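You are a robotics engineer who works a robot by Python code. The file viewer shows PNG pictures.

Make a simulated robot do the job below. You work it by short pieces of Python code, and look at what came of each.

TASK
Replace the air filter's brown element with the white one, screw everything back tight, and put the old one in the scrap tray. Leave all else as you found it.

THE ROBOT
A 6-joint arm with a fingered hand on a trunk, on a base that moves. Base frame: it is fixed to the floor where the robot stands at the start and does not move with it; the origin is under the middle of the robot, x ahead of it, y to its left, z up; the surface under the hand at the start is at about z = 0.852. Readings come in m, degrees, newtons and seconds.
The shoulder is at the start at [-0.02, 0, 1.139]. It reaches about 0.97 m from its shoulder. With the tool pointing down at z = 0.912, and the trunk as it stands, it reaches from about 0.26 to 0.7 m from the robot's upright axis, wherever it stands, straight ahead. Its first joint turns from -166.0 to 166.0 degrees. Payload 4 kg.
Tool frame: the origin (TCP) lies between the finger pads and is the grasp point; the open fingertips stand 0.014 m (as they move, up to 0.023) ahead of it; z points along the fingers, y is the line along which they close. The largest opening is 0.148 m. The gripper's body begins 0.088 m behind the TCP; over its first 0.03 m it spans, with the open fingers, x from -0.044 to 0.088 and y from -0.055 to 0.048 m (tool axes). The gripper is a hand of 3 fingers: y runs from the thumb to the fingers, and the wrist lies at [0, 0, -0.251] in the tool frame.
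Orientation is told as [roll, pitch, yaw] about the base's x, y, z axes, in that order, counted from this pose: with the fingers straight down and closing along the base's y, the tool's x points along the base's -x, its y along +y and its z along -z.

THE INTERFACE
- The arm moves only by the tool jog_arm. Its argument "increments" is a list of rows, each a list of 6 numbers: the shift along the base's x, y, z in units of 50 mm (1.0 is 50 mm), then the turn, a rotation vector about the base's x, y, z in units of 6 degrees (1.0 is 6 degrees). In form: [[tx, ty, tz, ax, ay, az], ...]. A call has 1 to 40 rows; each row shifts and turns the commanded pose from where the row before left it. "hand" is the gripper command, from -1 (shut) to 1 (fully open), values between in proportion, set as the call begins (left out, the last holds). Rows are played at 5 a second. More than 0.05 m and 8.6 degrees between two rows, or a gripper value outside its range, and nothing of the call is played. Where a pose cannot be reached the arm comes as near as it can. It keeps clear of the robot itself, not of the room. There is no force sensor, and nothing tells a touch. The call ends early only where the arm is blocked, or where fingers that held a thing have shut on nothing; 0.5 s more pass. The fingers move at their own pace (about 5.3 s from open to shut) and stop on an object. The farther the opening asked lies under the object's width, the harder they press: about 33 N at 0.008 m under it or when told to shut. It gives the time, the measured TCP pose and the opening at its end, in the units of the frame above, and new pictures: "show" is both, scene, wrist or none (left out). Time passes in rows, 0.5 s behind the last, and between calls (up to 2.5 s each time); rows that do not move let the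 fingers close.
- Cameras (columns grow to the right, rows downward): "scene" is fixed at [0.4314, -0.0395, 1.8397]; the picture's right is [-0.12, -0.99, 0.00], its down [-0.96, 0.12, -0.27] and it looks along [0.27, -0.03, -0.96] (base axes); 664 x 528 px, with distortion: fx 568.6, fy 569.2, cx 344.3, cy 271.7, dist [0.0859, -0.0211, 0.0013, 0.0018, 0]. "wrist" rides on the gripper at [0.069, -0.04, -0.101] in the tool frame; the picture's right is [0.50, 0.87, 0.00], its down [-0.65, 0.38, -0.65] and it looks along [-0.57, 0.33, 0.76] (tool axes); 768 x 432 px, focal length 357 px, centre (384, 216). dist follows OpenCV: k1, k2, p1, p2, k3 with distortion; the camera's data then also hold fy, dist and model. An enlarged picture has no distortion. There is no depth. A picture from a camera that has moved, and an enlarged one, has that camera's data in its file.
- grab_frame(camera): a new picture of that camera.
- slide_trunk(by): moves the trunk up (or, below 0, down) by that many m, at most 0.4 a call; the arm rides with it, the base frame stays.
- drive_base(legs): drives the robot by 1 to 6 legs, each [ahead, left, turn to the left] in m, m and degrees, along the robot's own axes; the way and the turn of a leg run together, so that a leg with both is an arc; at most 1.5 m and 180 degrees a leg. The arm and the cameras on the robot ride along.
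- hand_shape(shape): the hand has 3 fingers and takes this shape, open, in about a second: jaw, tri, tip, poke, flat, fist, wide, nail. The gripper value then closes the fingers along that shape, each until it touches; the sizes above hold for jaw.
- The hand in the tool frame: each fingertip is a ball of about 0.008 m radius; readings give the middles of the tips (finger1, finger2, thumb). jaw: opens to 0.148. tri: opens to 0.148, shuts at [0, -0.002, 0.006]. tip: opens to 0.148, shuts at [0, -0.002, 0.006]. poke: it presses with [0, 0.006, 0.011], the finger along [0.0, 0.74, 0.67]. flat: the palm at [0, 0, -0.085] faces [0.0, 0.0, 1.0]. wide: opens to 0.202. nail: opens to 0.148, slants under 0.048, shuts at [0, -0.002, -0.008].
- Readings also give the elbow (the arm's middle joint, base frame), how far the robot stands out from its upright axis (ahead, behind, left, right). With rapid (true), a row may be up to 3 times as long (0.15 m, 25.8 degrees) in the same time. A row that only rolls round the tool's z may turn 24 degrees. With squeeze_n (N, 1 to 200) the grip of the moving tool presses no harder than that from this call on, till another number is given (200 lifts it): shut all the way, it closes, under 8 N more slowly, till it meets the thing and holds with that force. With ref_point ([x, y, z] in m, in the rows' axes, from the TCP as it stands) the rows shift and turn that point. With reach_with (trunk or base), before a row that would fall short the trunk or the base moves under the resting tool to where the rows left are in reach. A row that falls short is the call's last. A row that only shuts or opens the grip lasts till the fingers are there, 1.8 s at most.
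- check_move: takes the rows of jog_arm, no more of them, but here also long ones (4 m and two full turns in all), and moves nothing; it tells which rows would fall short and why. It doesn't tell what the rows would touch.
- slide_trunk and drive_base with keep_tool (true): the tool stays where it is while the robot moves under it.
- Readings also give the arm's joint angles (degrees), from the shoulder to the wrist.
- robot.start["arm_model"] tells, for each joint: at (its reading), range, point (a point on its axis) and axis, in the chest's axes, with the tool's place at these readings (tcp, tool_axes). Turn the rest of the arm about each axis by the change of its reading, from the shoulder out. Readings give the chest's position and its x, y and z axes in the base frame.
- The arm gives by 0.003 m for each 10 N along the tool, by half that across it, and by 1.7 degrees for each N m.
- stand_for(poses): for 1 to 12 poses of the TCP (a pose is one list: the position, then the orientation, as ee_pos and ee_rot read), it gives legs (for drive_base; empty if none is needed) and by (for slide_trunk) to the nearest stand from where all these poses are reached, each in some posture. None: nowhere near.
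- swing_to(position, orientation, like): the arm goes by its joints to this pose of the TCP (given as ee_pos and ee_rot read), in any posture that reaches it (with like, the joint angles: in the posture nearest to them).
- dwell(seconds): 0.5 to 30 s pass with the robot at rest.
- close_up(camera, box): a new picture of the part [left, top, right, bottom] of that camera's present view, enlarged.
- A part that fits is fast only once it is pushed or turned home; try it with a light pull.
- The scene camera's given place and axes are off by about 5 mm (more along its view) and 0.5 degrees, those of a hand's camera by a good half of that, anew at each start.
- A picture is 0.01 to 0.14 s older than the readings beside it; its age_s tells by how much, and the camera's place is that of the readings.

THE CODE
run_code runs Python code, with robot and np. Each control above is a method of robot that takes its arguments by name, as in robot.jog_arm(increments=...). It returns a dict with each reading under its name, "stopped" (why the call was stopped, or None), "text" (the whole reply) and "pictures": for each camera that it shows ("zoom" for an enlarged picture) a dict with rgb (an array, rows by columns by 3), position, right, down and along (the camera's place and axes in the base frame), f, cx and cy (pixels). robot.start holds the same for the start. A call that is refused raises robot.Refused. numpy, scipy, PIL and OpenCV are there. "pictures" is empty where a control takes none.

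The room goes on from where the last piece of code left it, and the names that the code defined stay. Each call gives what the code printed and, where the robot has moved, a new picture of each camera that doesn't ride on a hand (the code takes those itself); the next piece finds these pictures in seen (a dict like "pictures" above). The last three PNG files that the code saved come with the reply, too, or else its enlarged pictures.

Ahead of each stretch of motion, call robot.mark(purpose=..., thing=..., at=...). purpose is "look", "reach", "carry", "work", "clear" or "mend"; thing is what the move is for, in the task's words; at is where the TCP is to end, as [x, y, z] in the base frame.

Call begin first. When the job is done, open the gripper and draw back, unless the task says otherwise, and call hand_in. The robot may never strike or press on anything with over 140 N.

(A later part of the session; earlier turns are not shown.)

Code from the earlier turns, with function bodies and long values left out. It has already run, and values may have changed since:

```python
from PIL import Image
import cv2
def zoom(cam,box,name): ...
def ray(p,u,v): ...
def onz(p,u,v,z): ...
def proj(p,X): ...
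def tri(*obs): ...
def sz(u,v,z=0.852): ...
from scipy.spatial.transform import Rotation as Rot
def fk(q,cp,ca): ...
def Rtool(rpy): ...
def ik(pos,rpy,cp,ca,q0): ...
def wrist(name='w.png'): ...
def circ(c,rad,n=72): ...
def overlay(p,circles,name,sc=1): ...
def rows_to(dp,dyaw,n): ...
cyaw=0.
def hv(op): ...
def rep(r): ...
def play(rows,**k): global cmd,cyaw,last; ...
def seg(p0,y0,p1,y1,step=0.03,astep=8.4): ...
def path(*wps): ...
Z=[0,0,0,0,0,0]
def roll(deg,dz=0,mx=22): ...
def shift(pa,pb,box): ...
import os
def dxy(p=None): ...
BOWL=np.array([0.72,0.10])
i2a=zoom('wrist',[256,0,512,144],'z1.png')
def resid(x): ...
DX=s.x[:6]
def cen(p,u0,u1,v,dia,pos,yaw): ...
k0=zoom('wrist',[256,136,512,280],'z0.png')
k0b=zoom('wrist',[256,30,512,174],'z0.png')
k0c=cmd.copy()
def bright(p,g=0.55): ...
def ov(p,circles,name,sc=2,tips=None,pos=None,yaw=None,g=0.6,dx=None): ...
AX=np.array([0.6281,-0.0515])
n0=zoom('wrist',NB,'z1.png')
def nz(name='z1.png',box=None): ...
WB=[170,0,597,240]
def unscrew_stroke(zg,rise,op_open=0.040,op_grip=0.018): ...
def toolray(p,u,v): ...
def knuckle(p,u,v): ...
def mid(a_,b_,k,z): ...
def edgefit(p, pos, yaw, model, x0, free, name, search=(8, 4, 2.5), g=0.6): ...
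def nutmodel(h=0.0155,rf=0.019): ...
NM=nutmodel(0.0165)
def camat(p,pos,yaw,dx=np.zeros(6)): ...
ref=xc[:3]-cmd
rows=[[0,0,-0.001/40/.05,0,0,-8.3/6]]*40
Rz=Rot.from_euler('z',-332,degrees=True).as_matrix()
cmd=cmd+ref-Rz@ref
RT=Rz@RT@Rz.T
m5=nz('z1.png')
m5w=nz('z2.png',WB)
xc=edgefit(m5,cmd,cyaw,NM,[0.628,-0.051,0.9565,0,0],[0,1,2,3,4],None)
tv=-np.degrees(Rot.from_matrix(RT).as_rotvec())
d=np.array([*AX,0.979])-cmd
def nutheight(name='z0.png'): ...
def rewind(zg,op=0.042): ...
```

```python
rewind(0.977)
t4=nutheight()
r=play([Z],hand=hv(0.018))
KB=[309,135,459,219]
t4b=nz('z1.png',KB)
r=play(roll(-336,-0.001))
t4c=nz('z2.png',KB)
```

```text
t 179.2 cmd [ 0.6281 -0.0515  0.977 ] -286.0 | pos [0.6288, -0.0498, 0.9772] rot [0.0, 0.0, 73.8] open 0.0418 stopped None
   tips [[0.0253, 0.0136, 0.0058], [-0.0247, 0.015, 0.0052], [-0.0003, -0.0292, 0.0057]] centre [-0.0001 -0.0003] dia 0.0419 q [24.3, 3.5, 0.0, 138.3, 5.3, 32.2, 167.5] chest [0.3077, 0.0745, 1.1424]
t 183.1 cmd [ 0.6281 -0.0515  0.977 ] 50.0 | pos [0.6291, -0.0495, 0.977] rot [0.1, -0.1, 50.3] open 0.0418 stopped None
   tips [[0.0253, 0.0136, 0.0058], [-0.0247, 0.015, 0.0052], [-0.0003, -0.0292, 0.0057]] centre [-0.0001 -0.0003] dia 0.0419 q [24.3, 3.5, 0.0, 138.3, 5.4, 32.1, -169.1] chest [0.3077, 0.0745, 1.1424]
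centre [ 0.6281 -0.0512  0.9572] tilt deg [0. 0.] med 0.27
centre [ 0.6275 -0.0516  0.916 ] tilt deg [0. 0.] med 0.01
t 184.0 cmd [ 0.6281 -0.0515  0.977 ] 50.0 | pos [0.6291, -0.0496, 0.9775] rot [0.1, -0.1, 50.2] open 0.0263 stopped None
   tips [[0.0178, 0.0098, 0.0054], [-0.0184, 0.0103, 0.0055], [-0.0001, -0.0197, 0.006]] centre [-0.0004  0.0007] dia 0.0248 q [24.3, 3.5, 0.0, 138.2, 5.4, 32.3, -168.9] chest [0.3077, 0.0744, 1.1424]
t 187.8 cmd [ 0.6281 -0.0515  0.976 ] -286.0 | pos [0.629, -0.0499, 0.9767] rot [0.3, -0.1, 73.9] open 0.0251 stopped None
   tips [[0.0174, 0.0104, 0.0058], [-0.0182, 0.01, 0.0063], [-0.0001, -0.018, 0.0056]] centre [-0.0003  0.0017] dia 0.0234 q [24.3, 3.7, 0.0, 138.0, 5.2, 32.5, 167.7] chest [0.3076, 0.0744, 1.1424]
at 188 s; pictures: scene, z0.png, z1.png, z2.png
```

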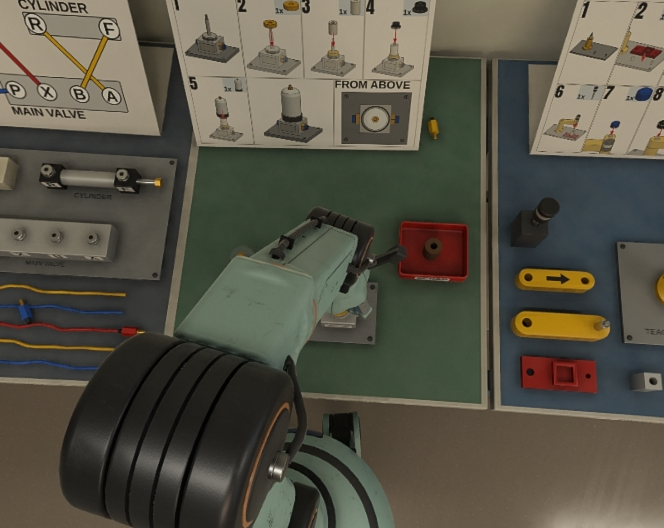

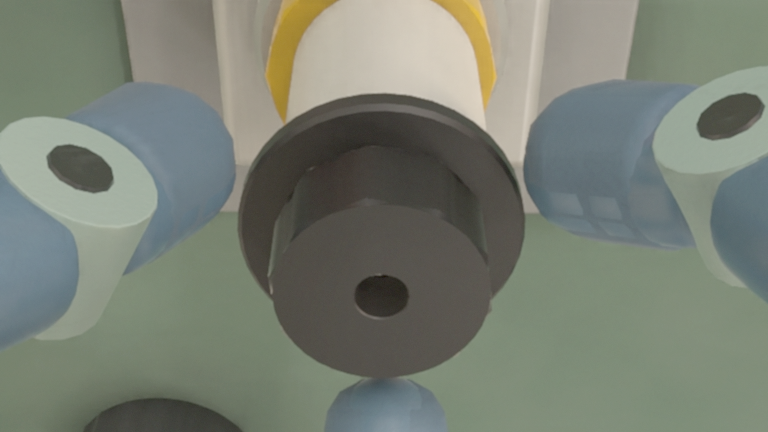

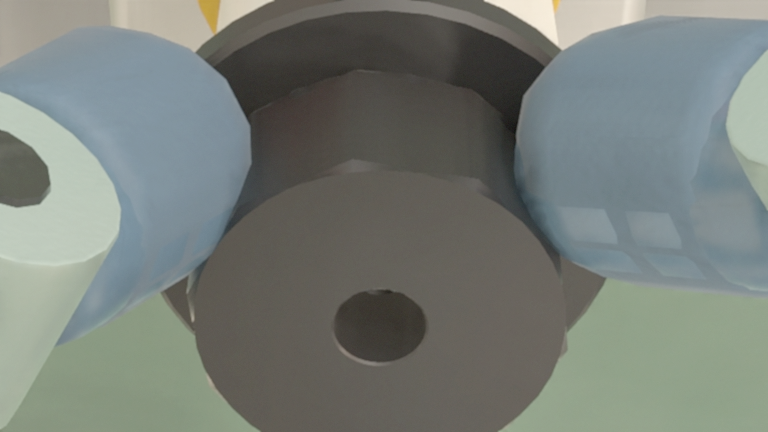

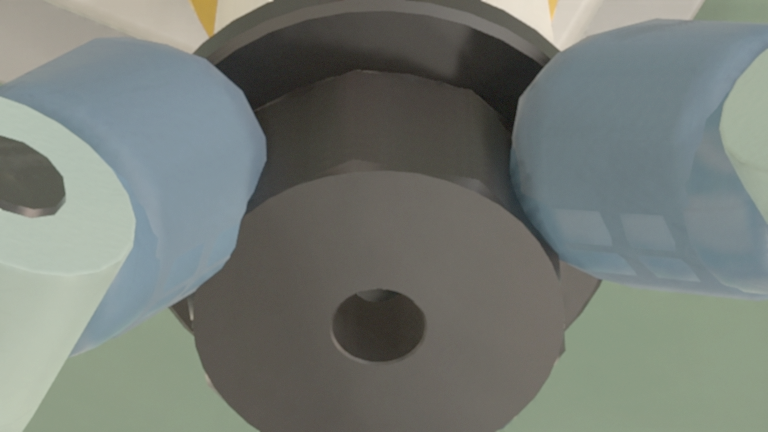

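```python
rewind(0.9765)
t5=nutheight()
r=play([Z],hand=-1)
t5b=nz('z1.png',KB)
r=play(roll(-125,-0.0003,14))
t5c=nz('z2.png',KB)
```

```text
t 189.3 cmd [ 0.6281 -0.0515  0.9765] -286.0 | pos [0.6286, -0.0512, 0.9761] rot [-0.2, 0.0, 74.1] open 0.0416 stopped None
   tips [[0.0244, 0.0149, 0.0056], [-0.0246, 0.0148, 0.0061], [-0.0009, -0.0284, 0.0066]] centre [-0.0001  0.0002] dia 0.0411 q [24.3, 3.5, 0.0, 138.4, 5.2, 31.8, 167.4] chest [0.3077, 0.0745, 1.1424]
t 193.1 cmd [ 0.6281 -0.0515  0.9765] 50.0 | pos [0.6287, -0.0509, 0.9758] rot [-0.2, -0.2, 50.2] open 0.0416 stopped None
   tips [[0.0244, 0.0149, 0.0056], [-0.0246, 0.0148, 0.0061], [-0.0009, -0.0284, 0.0066]] centre [-0.0001  0.0002] dia 0.0411 q [24.3, 3.5, 0.0, 138.5, 5.5, 31.7, -169.0] chest [0.3076, 0.0745, 1.1424]
centre [ 0.6281 -0.0512  0.9565] tilt deg [0. 0.] med 0.26
centre [ 0.6273 -0.0514  0.916 ] tilt deg [0. 0.] med 0.21
t 194.6 cmd [ 0.6281 -0.0515  0.9765] 50.0 | pos [0.6285, -0.0506, 0.9773] rot [0.2, -0.2, 49.9] open 0.0216 stopped None
   tips [[0.0178, 0.0104, 0.0057], [-0.0167, 0.0101, 0.006], [0.0002, -0.0179, 0.0053]] centre [0.0006 0.0015] dia 0.0227 q [24.4, 3.5, 0.0, 138.2, 5.7, 32.4, -169.1] chest [0.3078, 0.0744, 1.1424]
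t 197.0 cmd [ 0.6281 -0.0515  0.9762] -75.0 | pos [0.6281, -0.0508, 0.977] rot [0.5, -0.2, -74.8] open 0.0216 stopped None
   tips [[0.0178, 0.0104, 0.0057], [-0.0167, 0.0101, 0.006], [0.0002, -0.0179, 0.0053]] centre [0.0006 0.0015] dia 0.0227 q [24.3, 3.3, 0.0, 138.6, 5.6, 31.6, -44.2] chest [0.3072, 0.0741, 1.1426]
at 197 s; pictures: scene, z0.png, z1.png, z2.png
```

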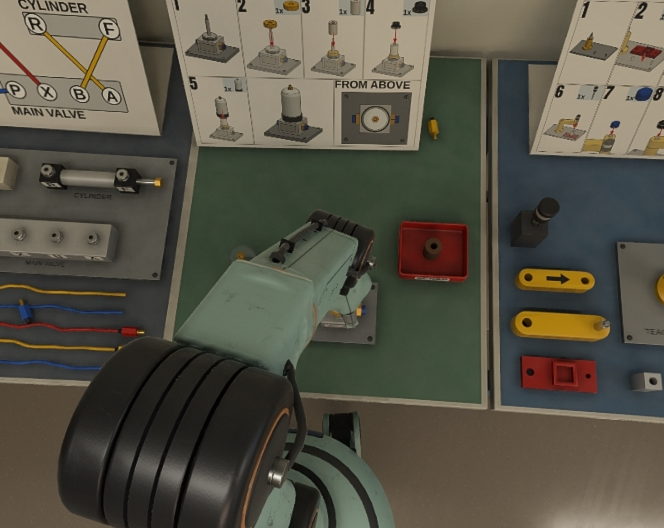

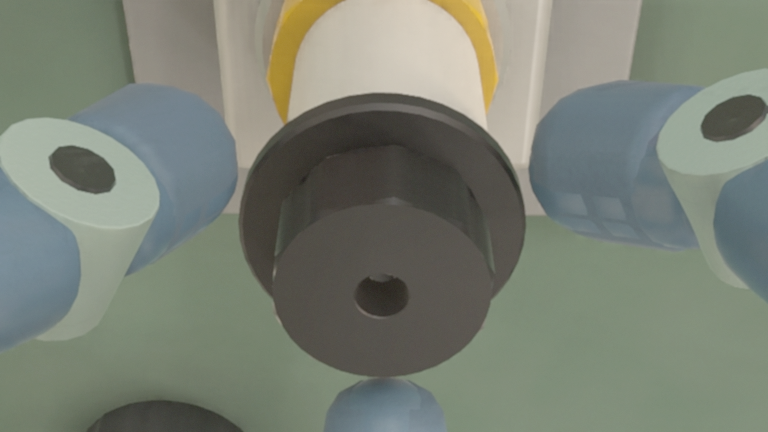

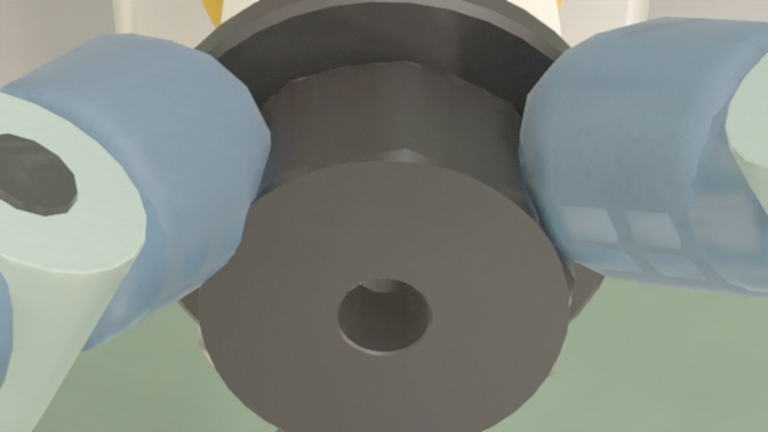

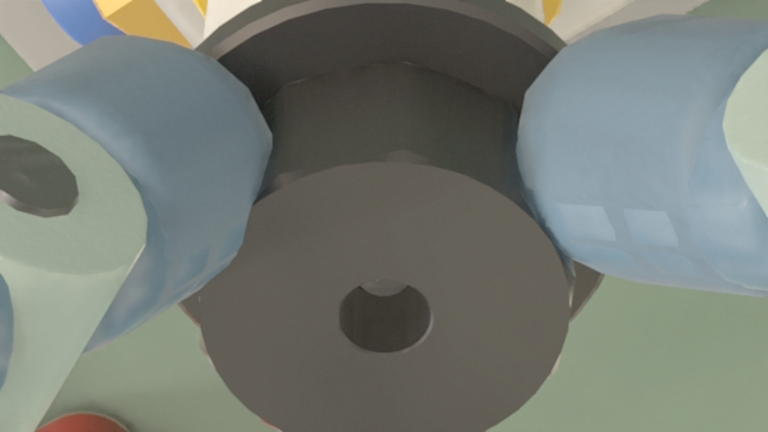

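```python
r=play(roll(-90,-0.0002,14))
t5d=nz('z2.png',KB)
```

```text
t 199.0 cmd [ 0.6281 -0.0515  0.976 ] -165.0 | pos [0.6283, -0.0492, 0.9768] rot [0.1, 0.2, -165.2] open 0.0207 stopped None
   tips [[0.0223, -0.0008, 0.0045], [-0.0085, 0.021, 0.0054], [0.0002, -0.0176, 0.0046]] centre [0.0019 0.0031] dia 0.0255 q [24.3, 3.4, 0.0, 138.6, 5.6, 31.7, 46.3] chest [0.3076, 0.0748, 1.1414]
at 199 s; pictures: scene, z2.png
```

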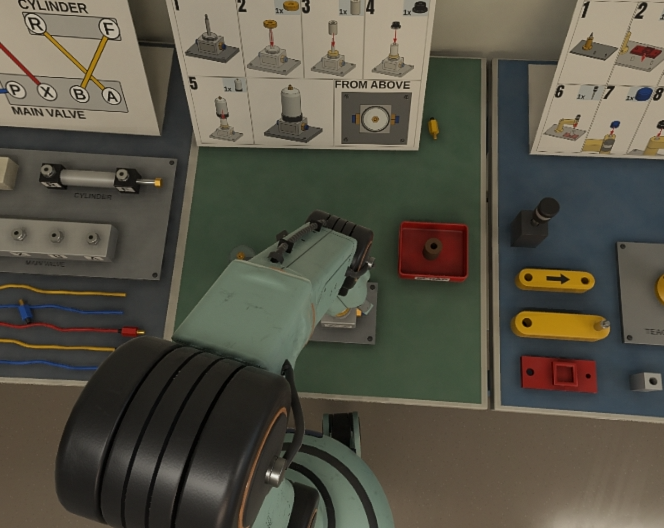

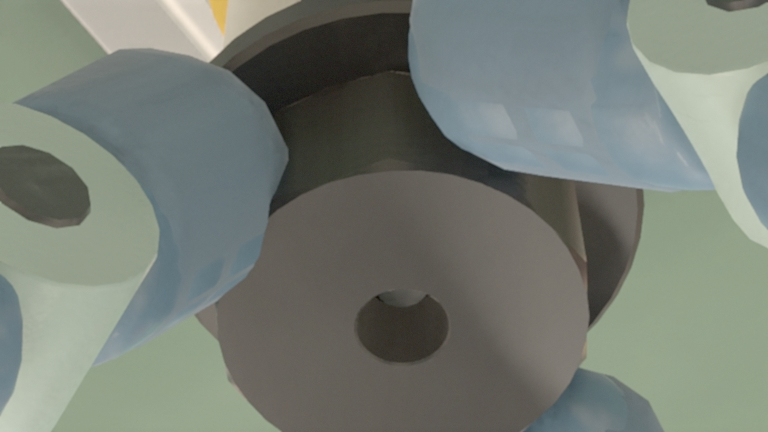

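```python
r=play(roll(-15,0,8)+[Z])
t5e=nz('z2.png',KB)
def enh(p,box,sc):
    x0,y0,x1,y1=box;g=cv2.cvtColor(p['rgb'],cv2.COLOR_RGB2GRAY)[y0:y1,x0:x1].astype(np.float32)
    g=cv2.resize(g,None,fx=sc,fy=sc,interpolation=cv2.INTER_CUBIC);return np.clip((g-10)/70*255,0,255).astype(np.uint8)
ims=[cv2.resize(enh(n0,(255,130,513,388),2),(516,516))]+[cv2.resize(np.pad(enh(p,(u-220,50,u+220,432),1),((0,58),(0,0))),(516,516)) for p,u in ((t5c,386),(t5d,402),(t5e,402))]
Image.fromarray(np.vstack([np.hstack(ims[:2]),np.hstack(ims[2:])])).save('m.png')
```

```text
t 200.0 cmd [ 0.6281 -0.0515  0.976 ] -180.0 | pos [0.627, -0.0477, 0.9759] rot [0.1, 0.2, 179.7] open 0.0199 stopped None
   tips [[0.0216, -0.0048, 0.0035], [-0.0021, 0.0245, 0.0027], [0.0003, -0.0163, 0.0045]] centre [0.0029 0.0043] dia 0.0256 q [24.0, 3.5, 0.0, 138.6, 5.3, 31.6, 61.8] chest [0.3073, 0.0749, 1.1413]
at 200 s; pictures: scene, z2.png, m.png
```

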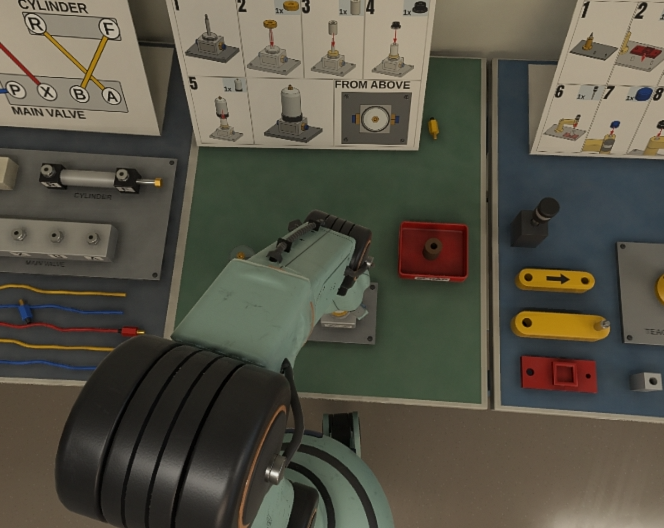

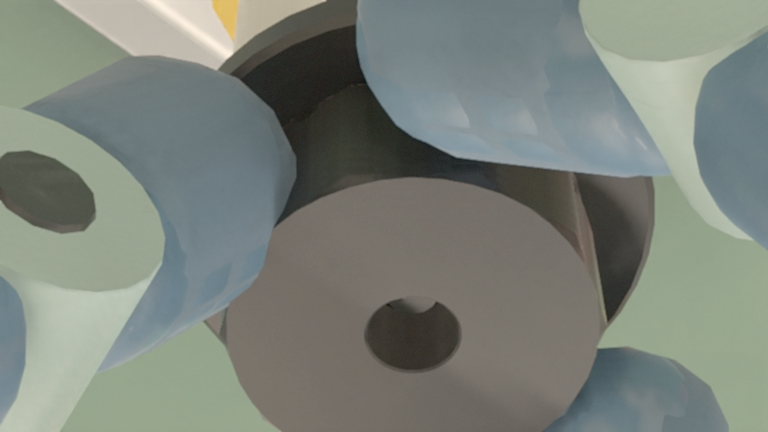

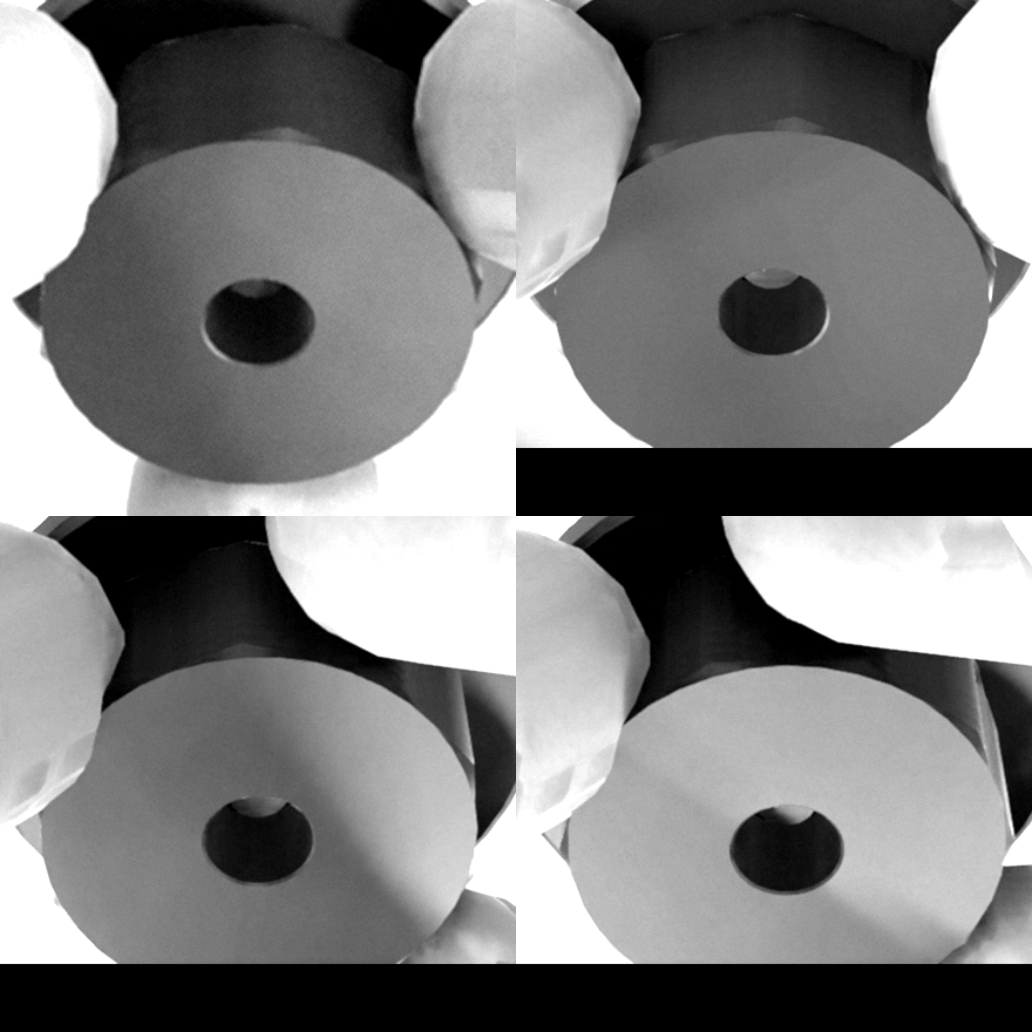

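```python
BM=[(0,0.0222,[(0,356)]),(0.016,0.028,[(-70,70)])]
xb0=edgefit(k0b,k0c,-110,[(0,0.0222,[(100,260)]),(0.016,0.0275,[(-70,70)])],[0.7225,0.099,0.8472,0,0],[0,1],'o.png',search=(14,8,4,3))
qk=camat(k0,k0c,-110,DX)
BW=xb0[:2]
if np.linalg.norm(BW-BOWL)>0.006: BW=np.array([0.7225,0.099])
robot.mark(purpose='clear',thing='black nut',at=[*AX,1.005])
r=play([Z],hand=hv(0.05))
t6=nz('z0.png',KB)
robot.mark(purpose='reach',thing="air filter's bowl",at=[*BW,0.903])
r=play(path(([*AX,1.003],-168,0.014),(mid(AX,BW,.15,1.01),-152),(mid(AX,BW,.85,0.995),-112),([*BW,0.978],-96,0.016),([*BW,0.93],-72,0.02),([*BW,0.903],-60,0.012)),hand=hv(0.074))
b0=nz('z1.png',[100,50,668,370])
```

```text
centre [0.7231 0.0981 0.8472] tilt deg [0. 0.] med 1.79
t 201.3 cmd [ 0.6281 -0.0515  0.976 ] -180.0 | pos [0.6298, -0.0518, 0.9771] rot [0.1, -0.1, 180.0] open 0.0508 stopped None
   tips [[0.0287, 0.0176, 0.0065], [-0.0289, 0.0173, 0.0063], [-0.0003, -0.033, 0.0053]] centre [-0.      0.0004] dia 0.0509 q [24.2, 3.6, 0.0, 138.3, 5.0, 32.0, 61.7] chest [0.3083, 0.0752, 1.1408]
t 205.2 cmd [0.7231 0.0981 0.903 ] -60.0 | pos [0.7236, 0.0998, 0.9034] rot [0.0, -0.1, -59.8] open 0.0737 stopped None
   tips [[0.0394, 0.0221, 0.0063], [-0.0397, 0.0218, 0.0063], [0.0003, -0.0443, 0.0059]] centre [-0.0001  0.0006] dia 0.0739 q [-3.9, 20.9, 0.0, 127.8, -1.2, 24.6, -25.2] chest [0.3083, 0.0751, 1.1408]
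at 205 s; pictures: scene, o.png, z0.png, z1.png
```

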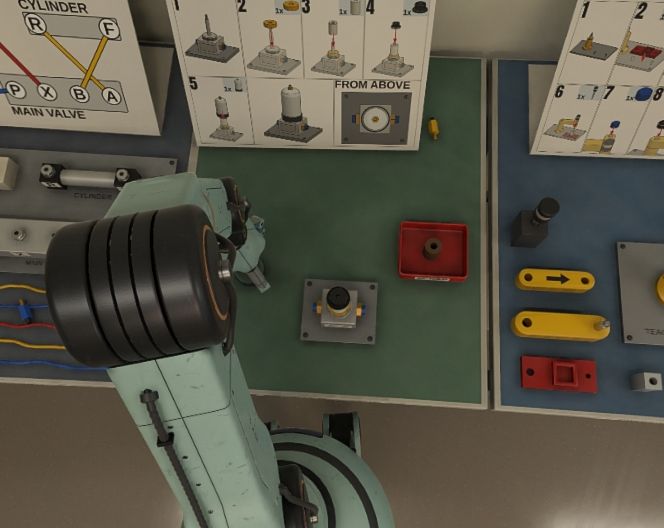

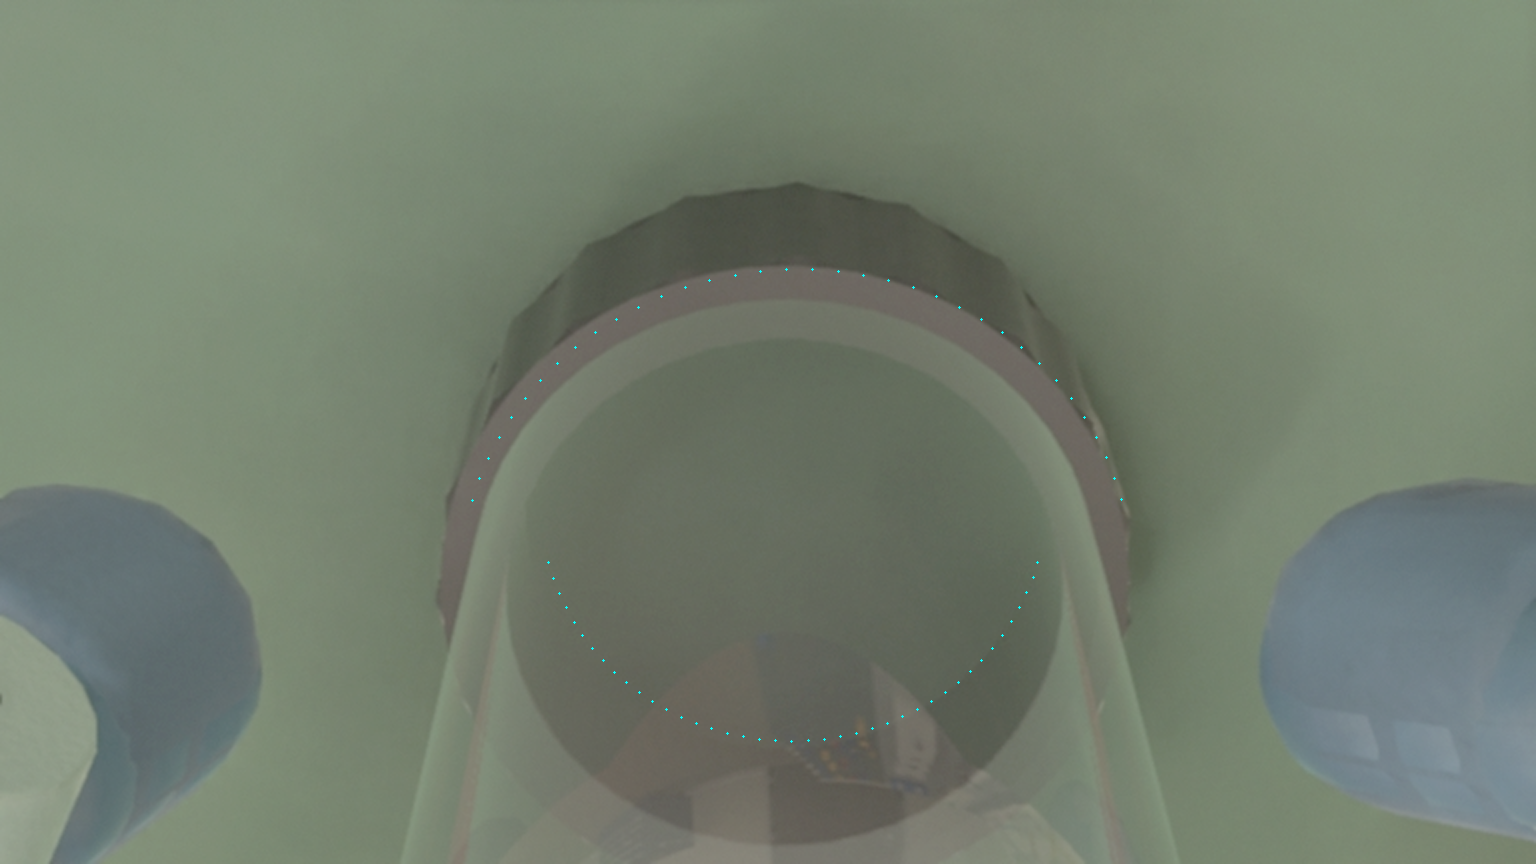

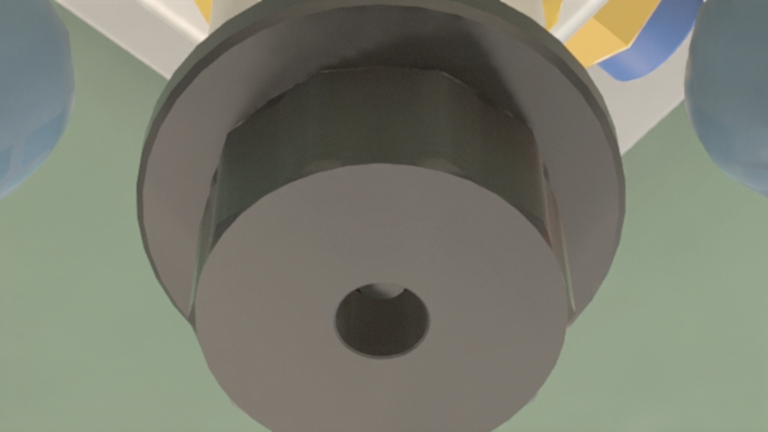

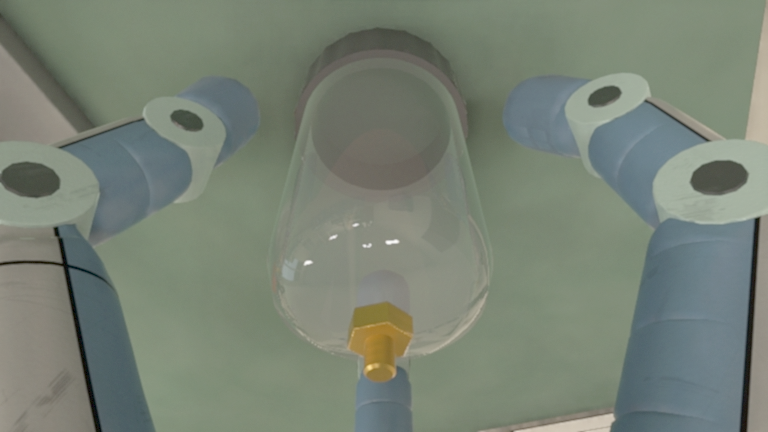

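```python
RB=[256,55,512,199];TB=[320,274,448,346]
b0r=zoom('wrist',RB,'z0.png');b0t=zoom('wrist',TB,'z1.png')
x=edgefit(b0r,cmd,cyaw,[(0.016,0.022,[(0,356)])],[*BW,0.8472,0,0],[0,1,2],None,search=(14,8,4,3))
x=edgefit(b0r,cmd,cyaw,[(0.016,0.022,[(0,356)]),(0.016,0.0273,[(-70,70)])],x,[0,1,2],'o.png',search=(4,3))
x2=edgefit(k0b,k0c,-110,[(0.016,0.022,[(0,356)])],[*BW,0.8472,0,0],[0,1,2],None,search=(14,8,4,3))
os.remove('z0.png')
```

```text
centre [0.7204 0.099  0.8534] tilt deg [0. 0.] med 0.27
centre [0.7205 0.099  0.8534] tilt deg [0. 0.] med 0.26
centre [0.7217 0.1005 0.8532] tilt deg [0. 0.] med 0.25
at 205 s; pictures: z1.png, o.png
```

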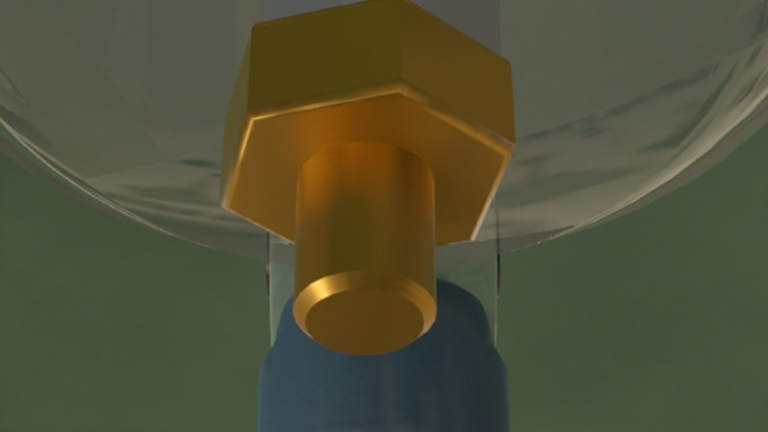

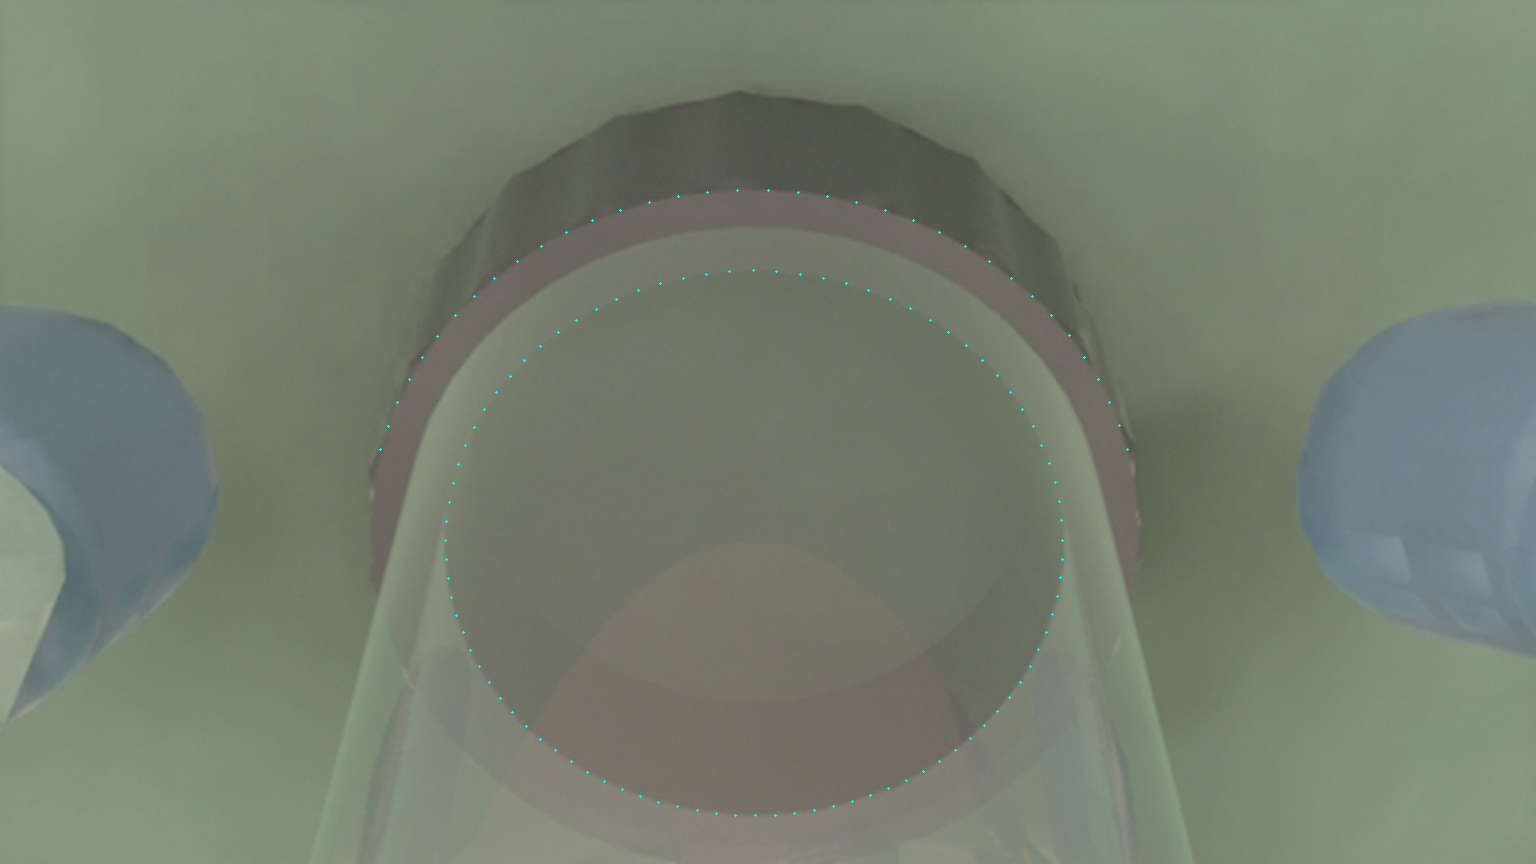

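```python
RM=[(0,0.0225,[(0,356)]),(0,0.028,[(-70,70)])]
xr=edgefit(b0r,cmd,cyaw,RM,[0.722,0.0981,0.8663,0,0],[0,1,2],None,search=(6,4,3))
o,d=ray(camat(b0t,cmd,cyaw,DX),365,322);k=((xr[:2]-o[:2])@d[:2])/(d[:2]@d[:2]);tp=o+k*d;LB=tp[2]-xr[2];print('tip',tp,LB)
BW=xr[:2]
r=play(dxy(BW)+[Z]*6,hand=hv(0.042))
b1=nz('z0.png',[100,50,668,370])
robot.mark(purpose='carry',thing="air filter's bowl",at=[*AX,0.96])
if 0.04<r['opening']<0.055:
    r=play(path(([*BW,0.925],-52,0.012),(mid(BW,AX,.1,0.99),-24),(mid(BW,AX,.4,1.045),4),(mid(BW,AX,.88,1.052),36),([*AX,1.046],50,0.012),([*AX,1.038],50,0.004))+[Z])
b2=nz('z1.png',[100,50,668,370]);b2r=zoom('wrist',RB,'z2.png');b2t=zoom('wrist',TB,'z2.png');b2w=zoom('wrist',[256,0,512,144],'z3.png')
print(shift(b0t,b2t,(290,265,440,360)))
```

```text
centre [0.7221 0.0981 0.8662] tilt deg [0. 0.] med 0.49
tip [0.722  0.098  0.9541] 0.08789565773840324
t 206.7 cmd [0.7221 0.0981 0.903 ] -60.0 | pos [0.7231, 0.0998, 0.9034] rot [0.0, -0.1, -59.8] open 0.0484 stopped None
   tips [[0.0259, 0.014, 0.0047], [-0.0262, 0.0163, 0.0055], [0.0001, -0.0287, 0.0049]] centre [-0.0008  0.001 ] dia 0.0434 q [-3.9, 20.8, 0.0, 127.9, -1.2, 24.5, -25.1] chest [0.3084, 0.0752, 1.1408]
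t 210.9 cmd [ 0.6281 -0.0515  1.038 ] 50.0 | pos [0.6271, -0.0501, 1.038] rot [0.0, -0.1, 49.8] open 0.0484 stopped None
   tips [[0.0261, 0.0166, 0.0052], [-0.025, 0.0144, 0.0047], [0.0001, -0.0287, 0.0049]] centre [0.0012 0.0008] dia 0.043 q [24.8, -4.6, 0.0, 134.5, 4.2, 44.0, -167.5] chest [0.3084, 0.0752, 1.1408]
(27, 40, 0.37903058528900146)
at 211 s; pictures: scene, z1.png, z2.png, z3.png
```

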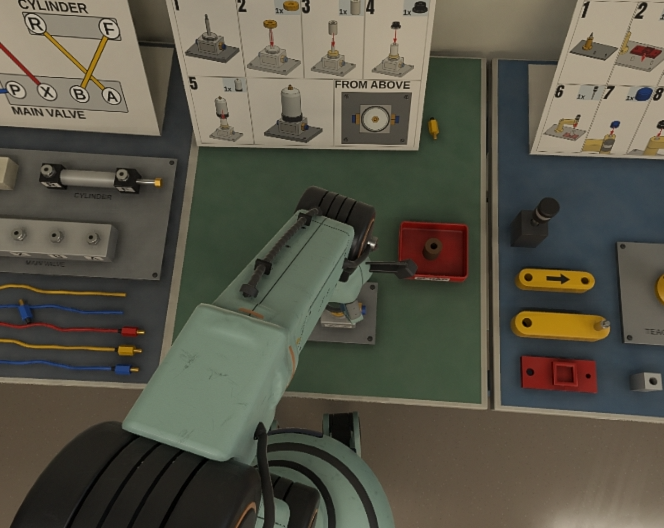

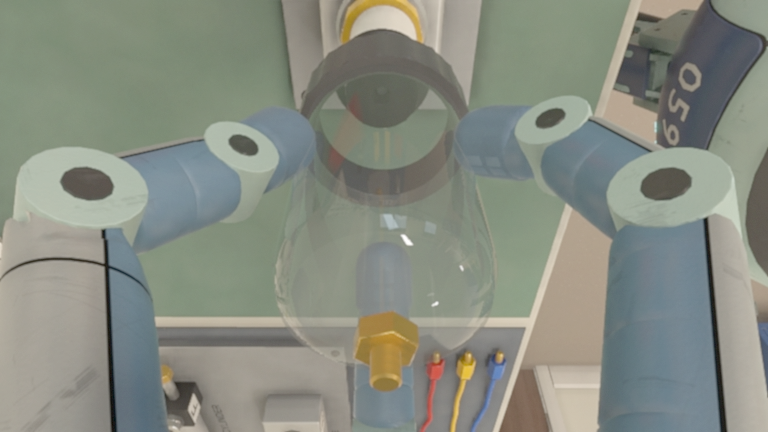

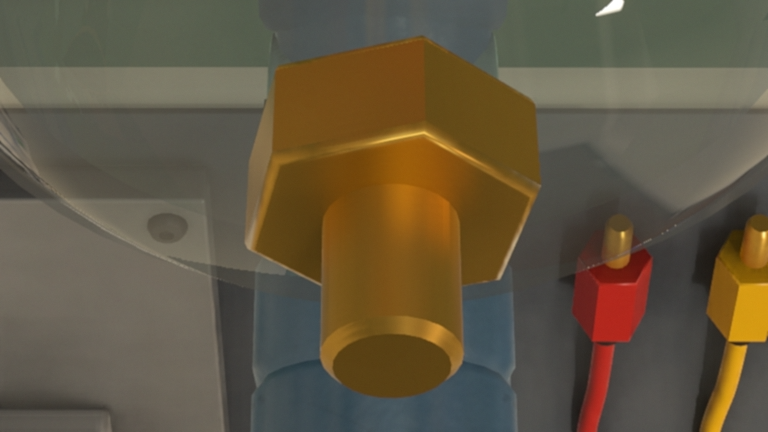

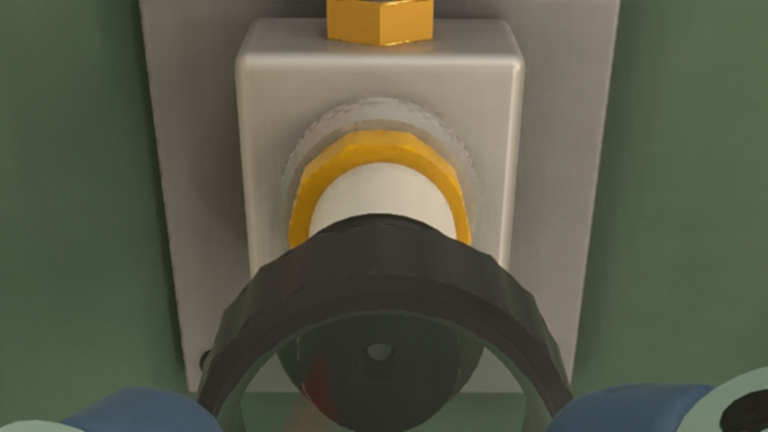

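```python
def bowlpose(pr,pt,uv,x0,name=None,model=None):
    x=edgefit(pr,cmd,cyaw,model or [(0,0.0225,[(-50,50),(110,250)]),(-0.018,0.0225,[(120,240)])],x0,[0,1,2],name,search=(8,5,3))
    o,d=ray(camat(pt,cmd,cyaw,DX),*uv);t=o+d*(x[2]+LB-o[2])/d[2]
    ax_=(t-x[:3])/LB;print('ring top',x[:3],'tip',t,'lean deg (x,y)',np.degrees(ax_[:2]).round(2),'rim',x[:3]-0.018*ax_)
    return x[:3],ax_
pb,ab=bowlpose(b2r,b2t,(391.5,366),[0.6275,-0.051,1.0012,0,0],'o.png')
q=camat(b2w,cmd,50,DX);print('stud',onz(q,379.5,351,0.9675),'earlier',onz(camat(i2a,[0.62835,-0.0515,1.06],50,DX),378,302,0.9675))
e=edgefit(b2w,cmd,cyaw,[(0,0.015,[(-60,60)])],[*AX,0.916,0,0],[0,1],None,search=(6,3,2))
```

```text
centre [ 0.6277 -0.051   1.0026] tilt deg [0. 0.] med 0.71
ring top [ 0.6277 -0.051   1.0026] tip [ 0.6277 -0.0512  1.0905] lean deg (x,y) [-0.03 -0.09] rim [ 0.6277 -0.051   0.9846]
stud [ 0.6283 -0.0519  0.9675] earlier [ 0.629  -0.0513  0.9675]
centre [ 0.6277 -0.0523  0.916 ] tilt deg [0. 0.] med 0.23
at 211 s; pictures: o.png
```

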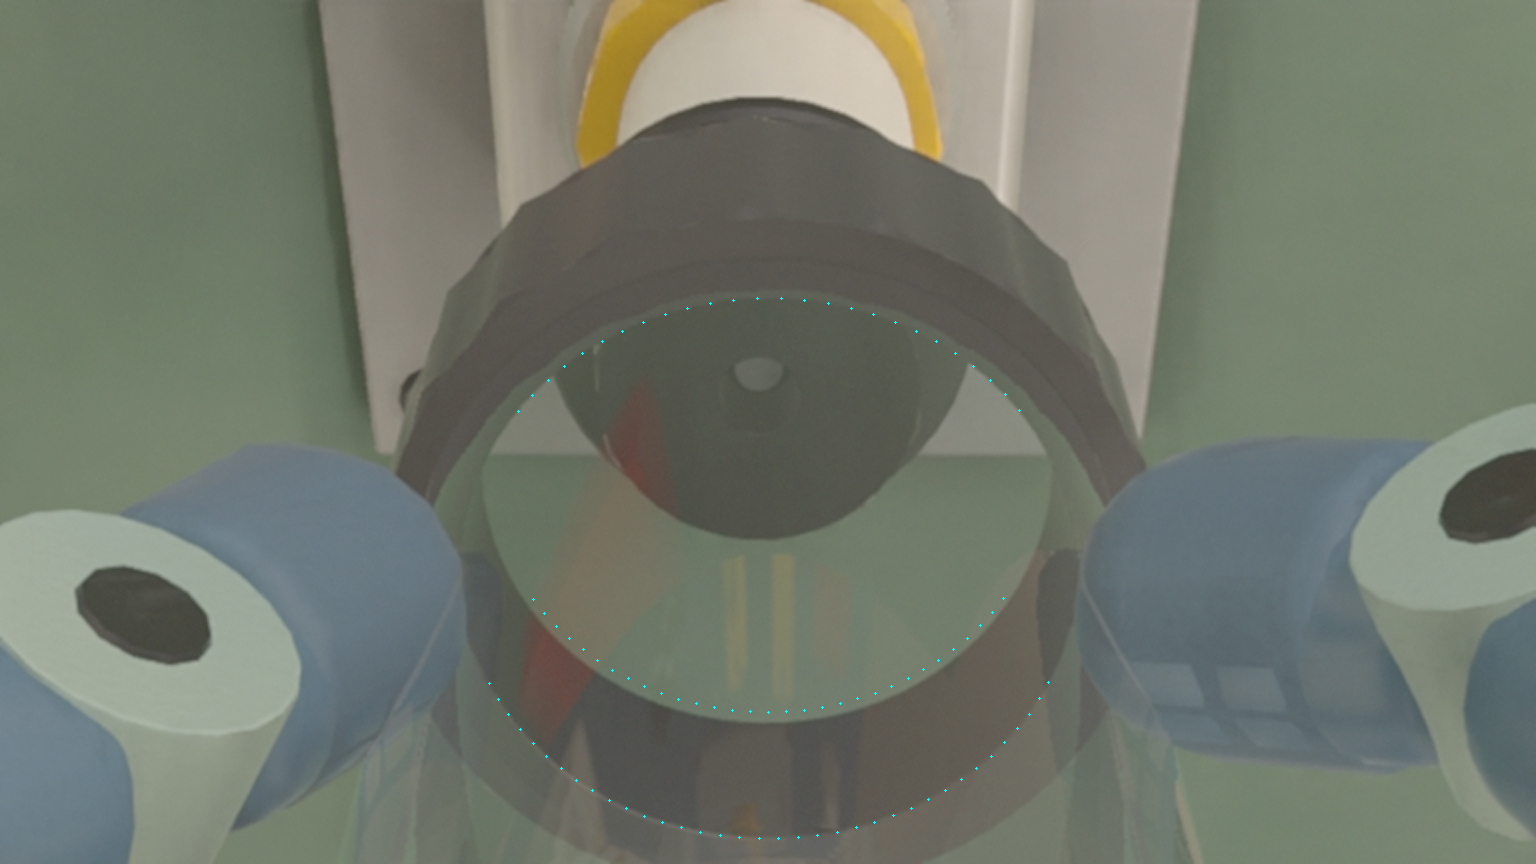

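```python
T=AX+[0.0005,0]
r=play(path(([*T,1.02],50,0.006),([*T,0.975],50,0.009),([*T,0.9635],50,0.004))+[Z])
b3r=zoom('wrist',RB,'z1.png');b3t=zoom('wrist',TB,'z2.png');b3w=nz('z3.png',[234,10,534,179])
print(shift(b2t,b3t,(250,30,540,400)))
s_=shift(b2t,b3t,(250,30,540,400))
pb,ab=bowlpose(b3r,b3t,(391.5+s_[0],366+s_[1]),[0.6282,-0.0517,cmd[2]-0.0352,0,0],'o.png',model=[(0,0.0225,[(-50,50)]),(0,0.028,[(-60,60)])])
e=edgefit(b3w,cmd,cyaw,[(0,0.015,[(-60,60)])],[*AX,0.916,0,0],[0,1],None,search=(6,3,2))
b3n=nz('z4.png',[288,160,480,268])
x=edgefit(b3n,cmd,cyaw,[(0.0165,0.0135,[(100,260)]),(0.0165,0.0033,[(0,356)])],[*AX,0.9552,0,0],[0,1],None,search=(10,6,3))
os.remove('z1.png');os.remove('z2.png')
```

```text
t 214.0 cmd [ 0.6286 -0.0515  0.9635] 50.0 | pos [0.6284, -0.0496, 0.9634] rot [0.0, -0.1, 49.8] open 0.0484 stopped None
   tips [[0.0264, 0.015, 0.0047], [-0.025, 0.0144, 0.0047], [0.0001, -0.0287, 0.0049]] centre [0.0009 0.0006] dia 0.0426 q [24.0, 5.6, 0.0, 138.9, 5.8, 29.4, -168.7] chest [0.3084, 0.0752, 1.1408]
(0.86, -0.76, 0.805)
centre [ 0.6288 -0.0495  0.9228] tilt deg [0. 0.] med 2.55
ring top [ 0.6288 -0.0495  0.9228] tip [ 0.6296 -0.0426  1.0107] lean deg (x,y) [0.54 4.49] rim [ 0.6286 -0.0509  0.9048]
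centre [ 0.628 -0.052  0.916] tilt deg [0. 0.] med 0.27
centre [ 0.6289 -0.0509  0.9552] tilt deg [0. 0.] med 1.24
at 214 s; pictures: scene, z3.png, o.png, z4.png
```

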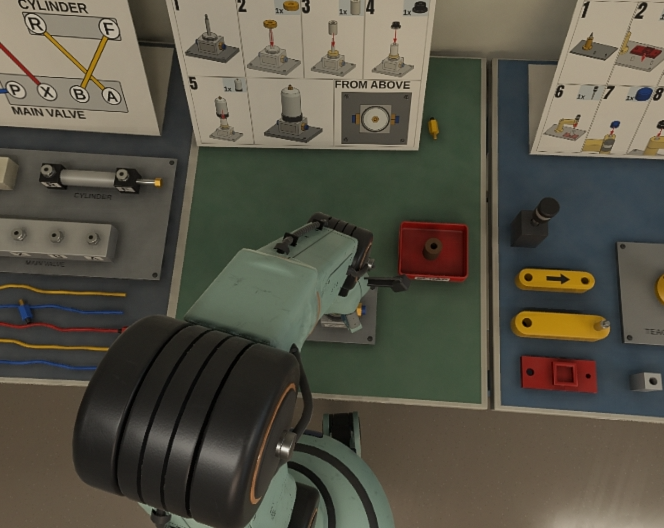

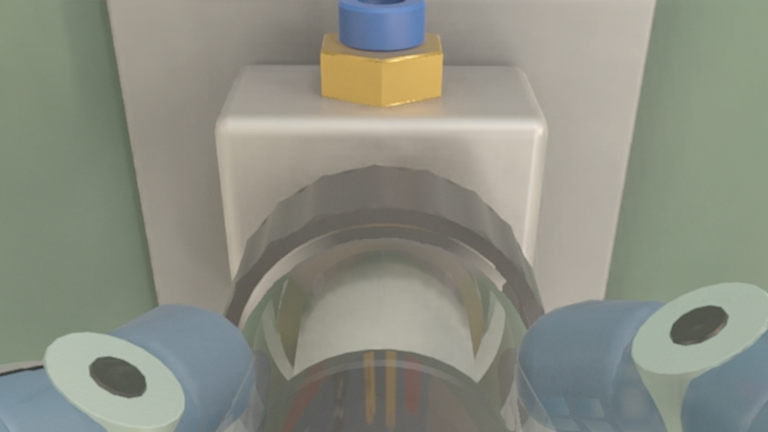

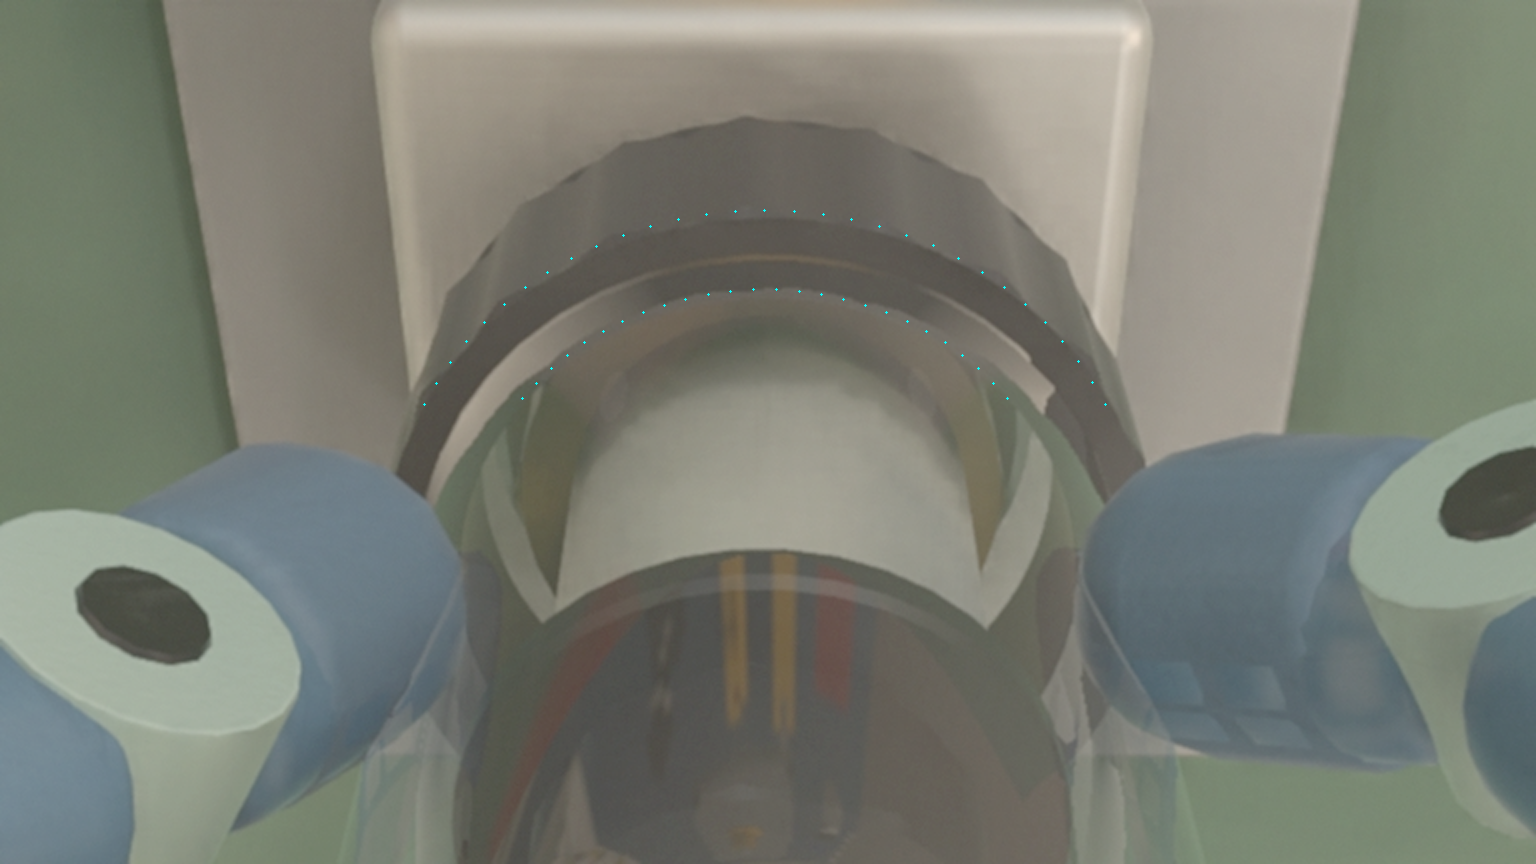

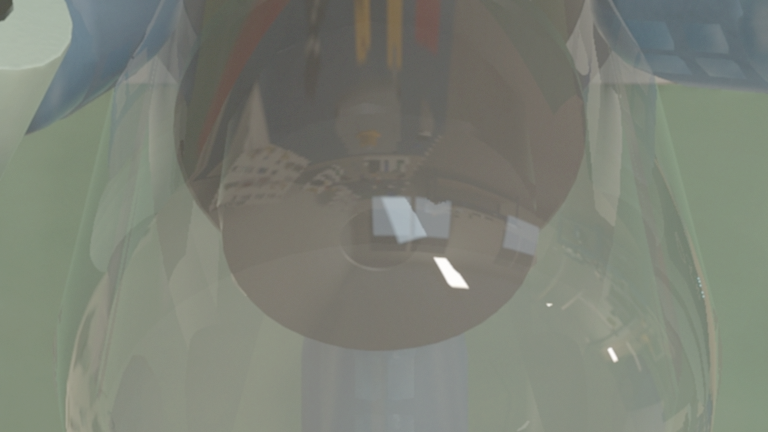

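```python
T=T+[0.0005,-0.0001]
r=play(path(([*T,0.962],50),([*T,0.9545],50,0.0016))+[Z,Z])
b4t=zoom('wrist',TB,'z2.png');b4w=nz('z3.png',[234,10,534,179])
print(shift(b2t,b4t,(250,30,540,400)),shift(b3w,b4w,(310,10,450,140)))
```

```text
t 215.7 cmd [ 0.6291 -0.0516  0.9545] 50.0 | pos [0.6285, -0.0493, 0.9558] rot [0.0, 0.0, 49.7] open 0.0485 stopped None
   tips [[0.0267, 0.0144, 0.0045], [-0.026, 0.0158, 0.0057], [-0.0003, -0.0299, 0.0053]] centre [-0.      0.0003] dia 0.0444 q [24.0, 6.9, 0.0, 139.1, 6.0, 27.9, -168.9] chest [0.3083, 0.0749, 1.1408]
(-1.15, -5.1, 0.838) (2.34, 18.65, 0.975)
at 216 s; pictures: scene, z2.png, z3.png
```

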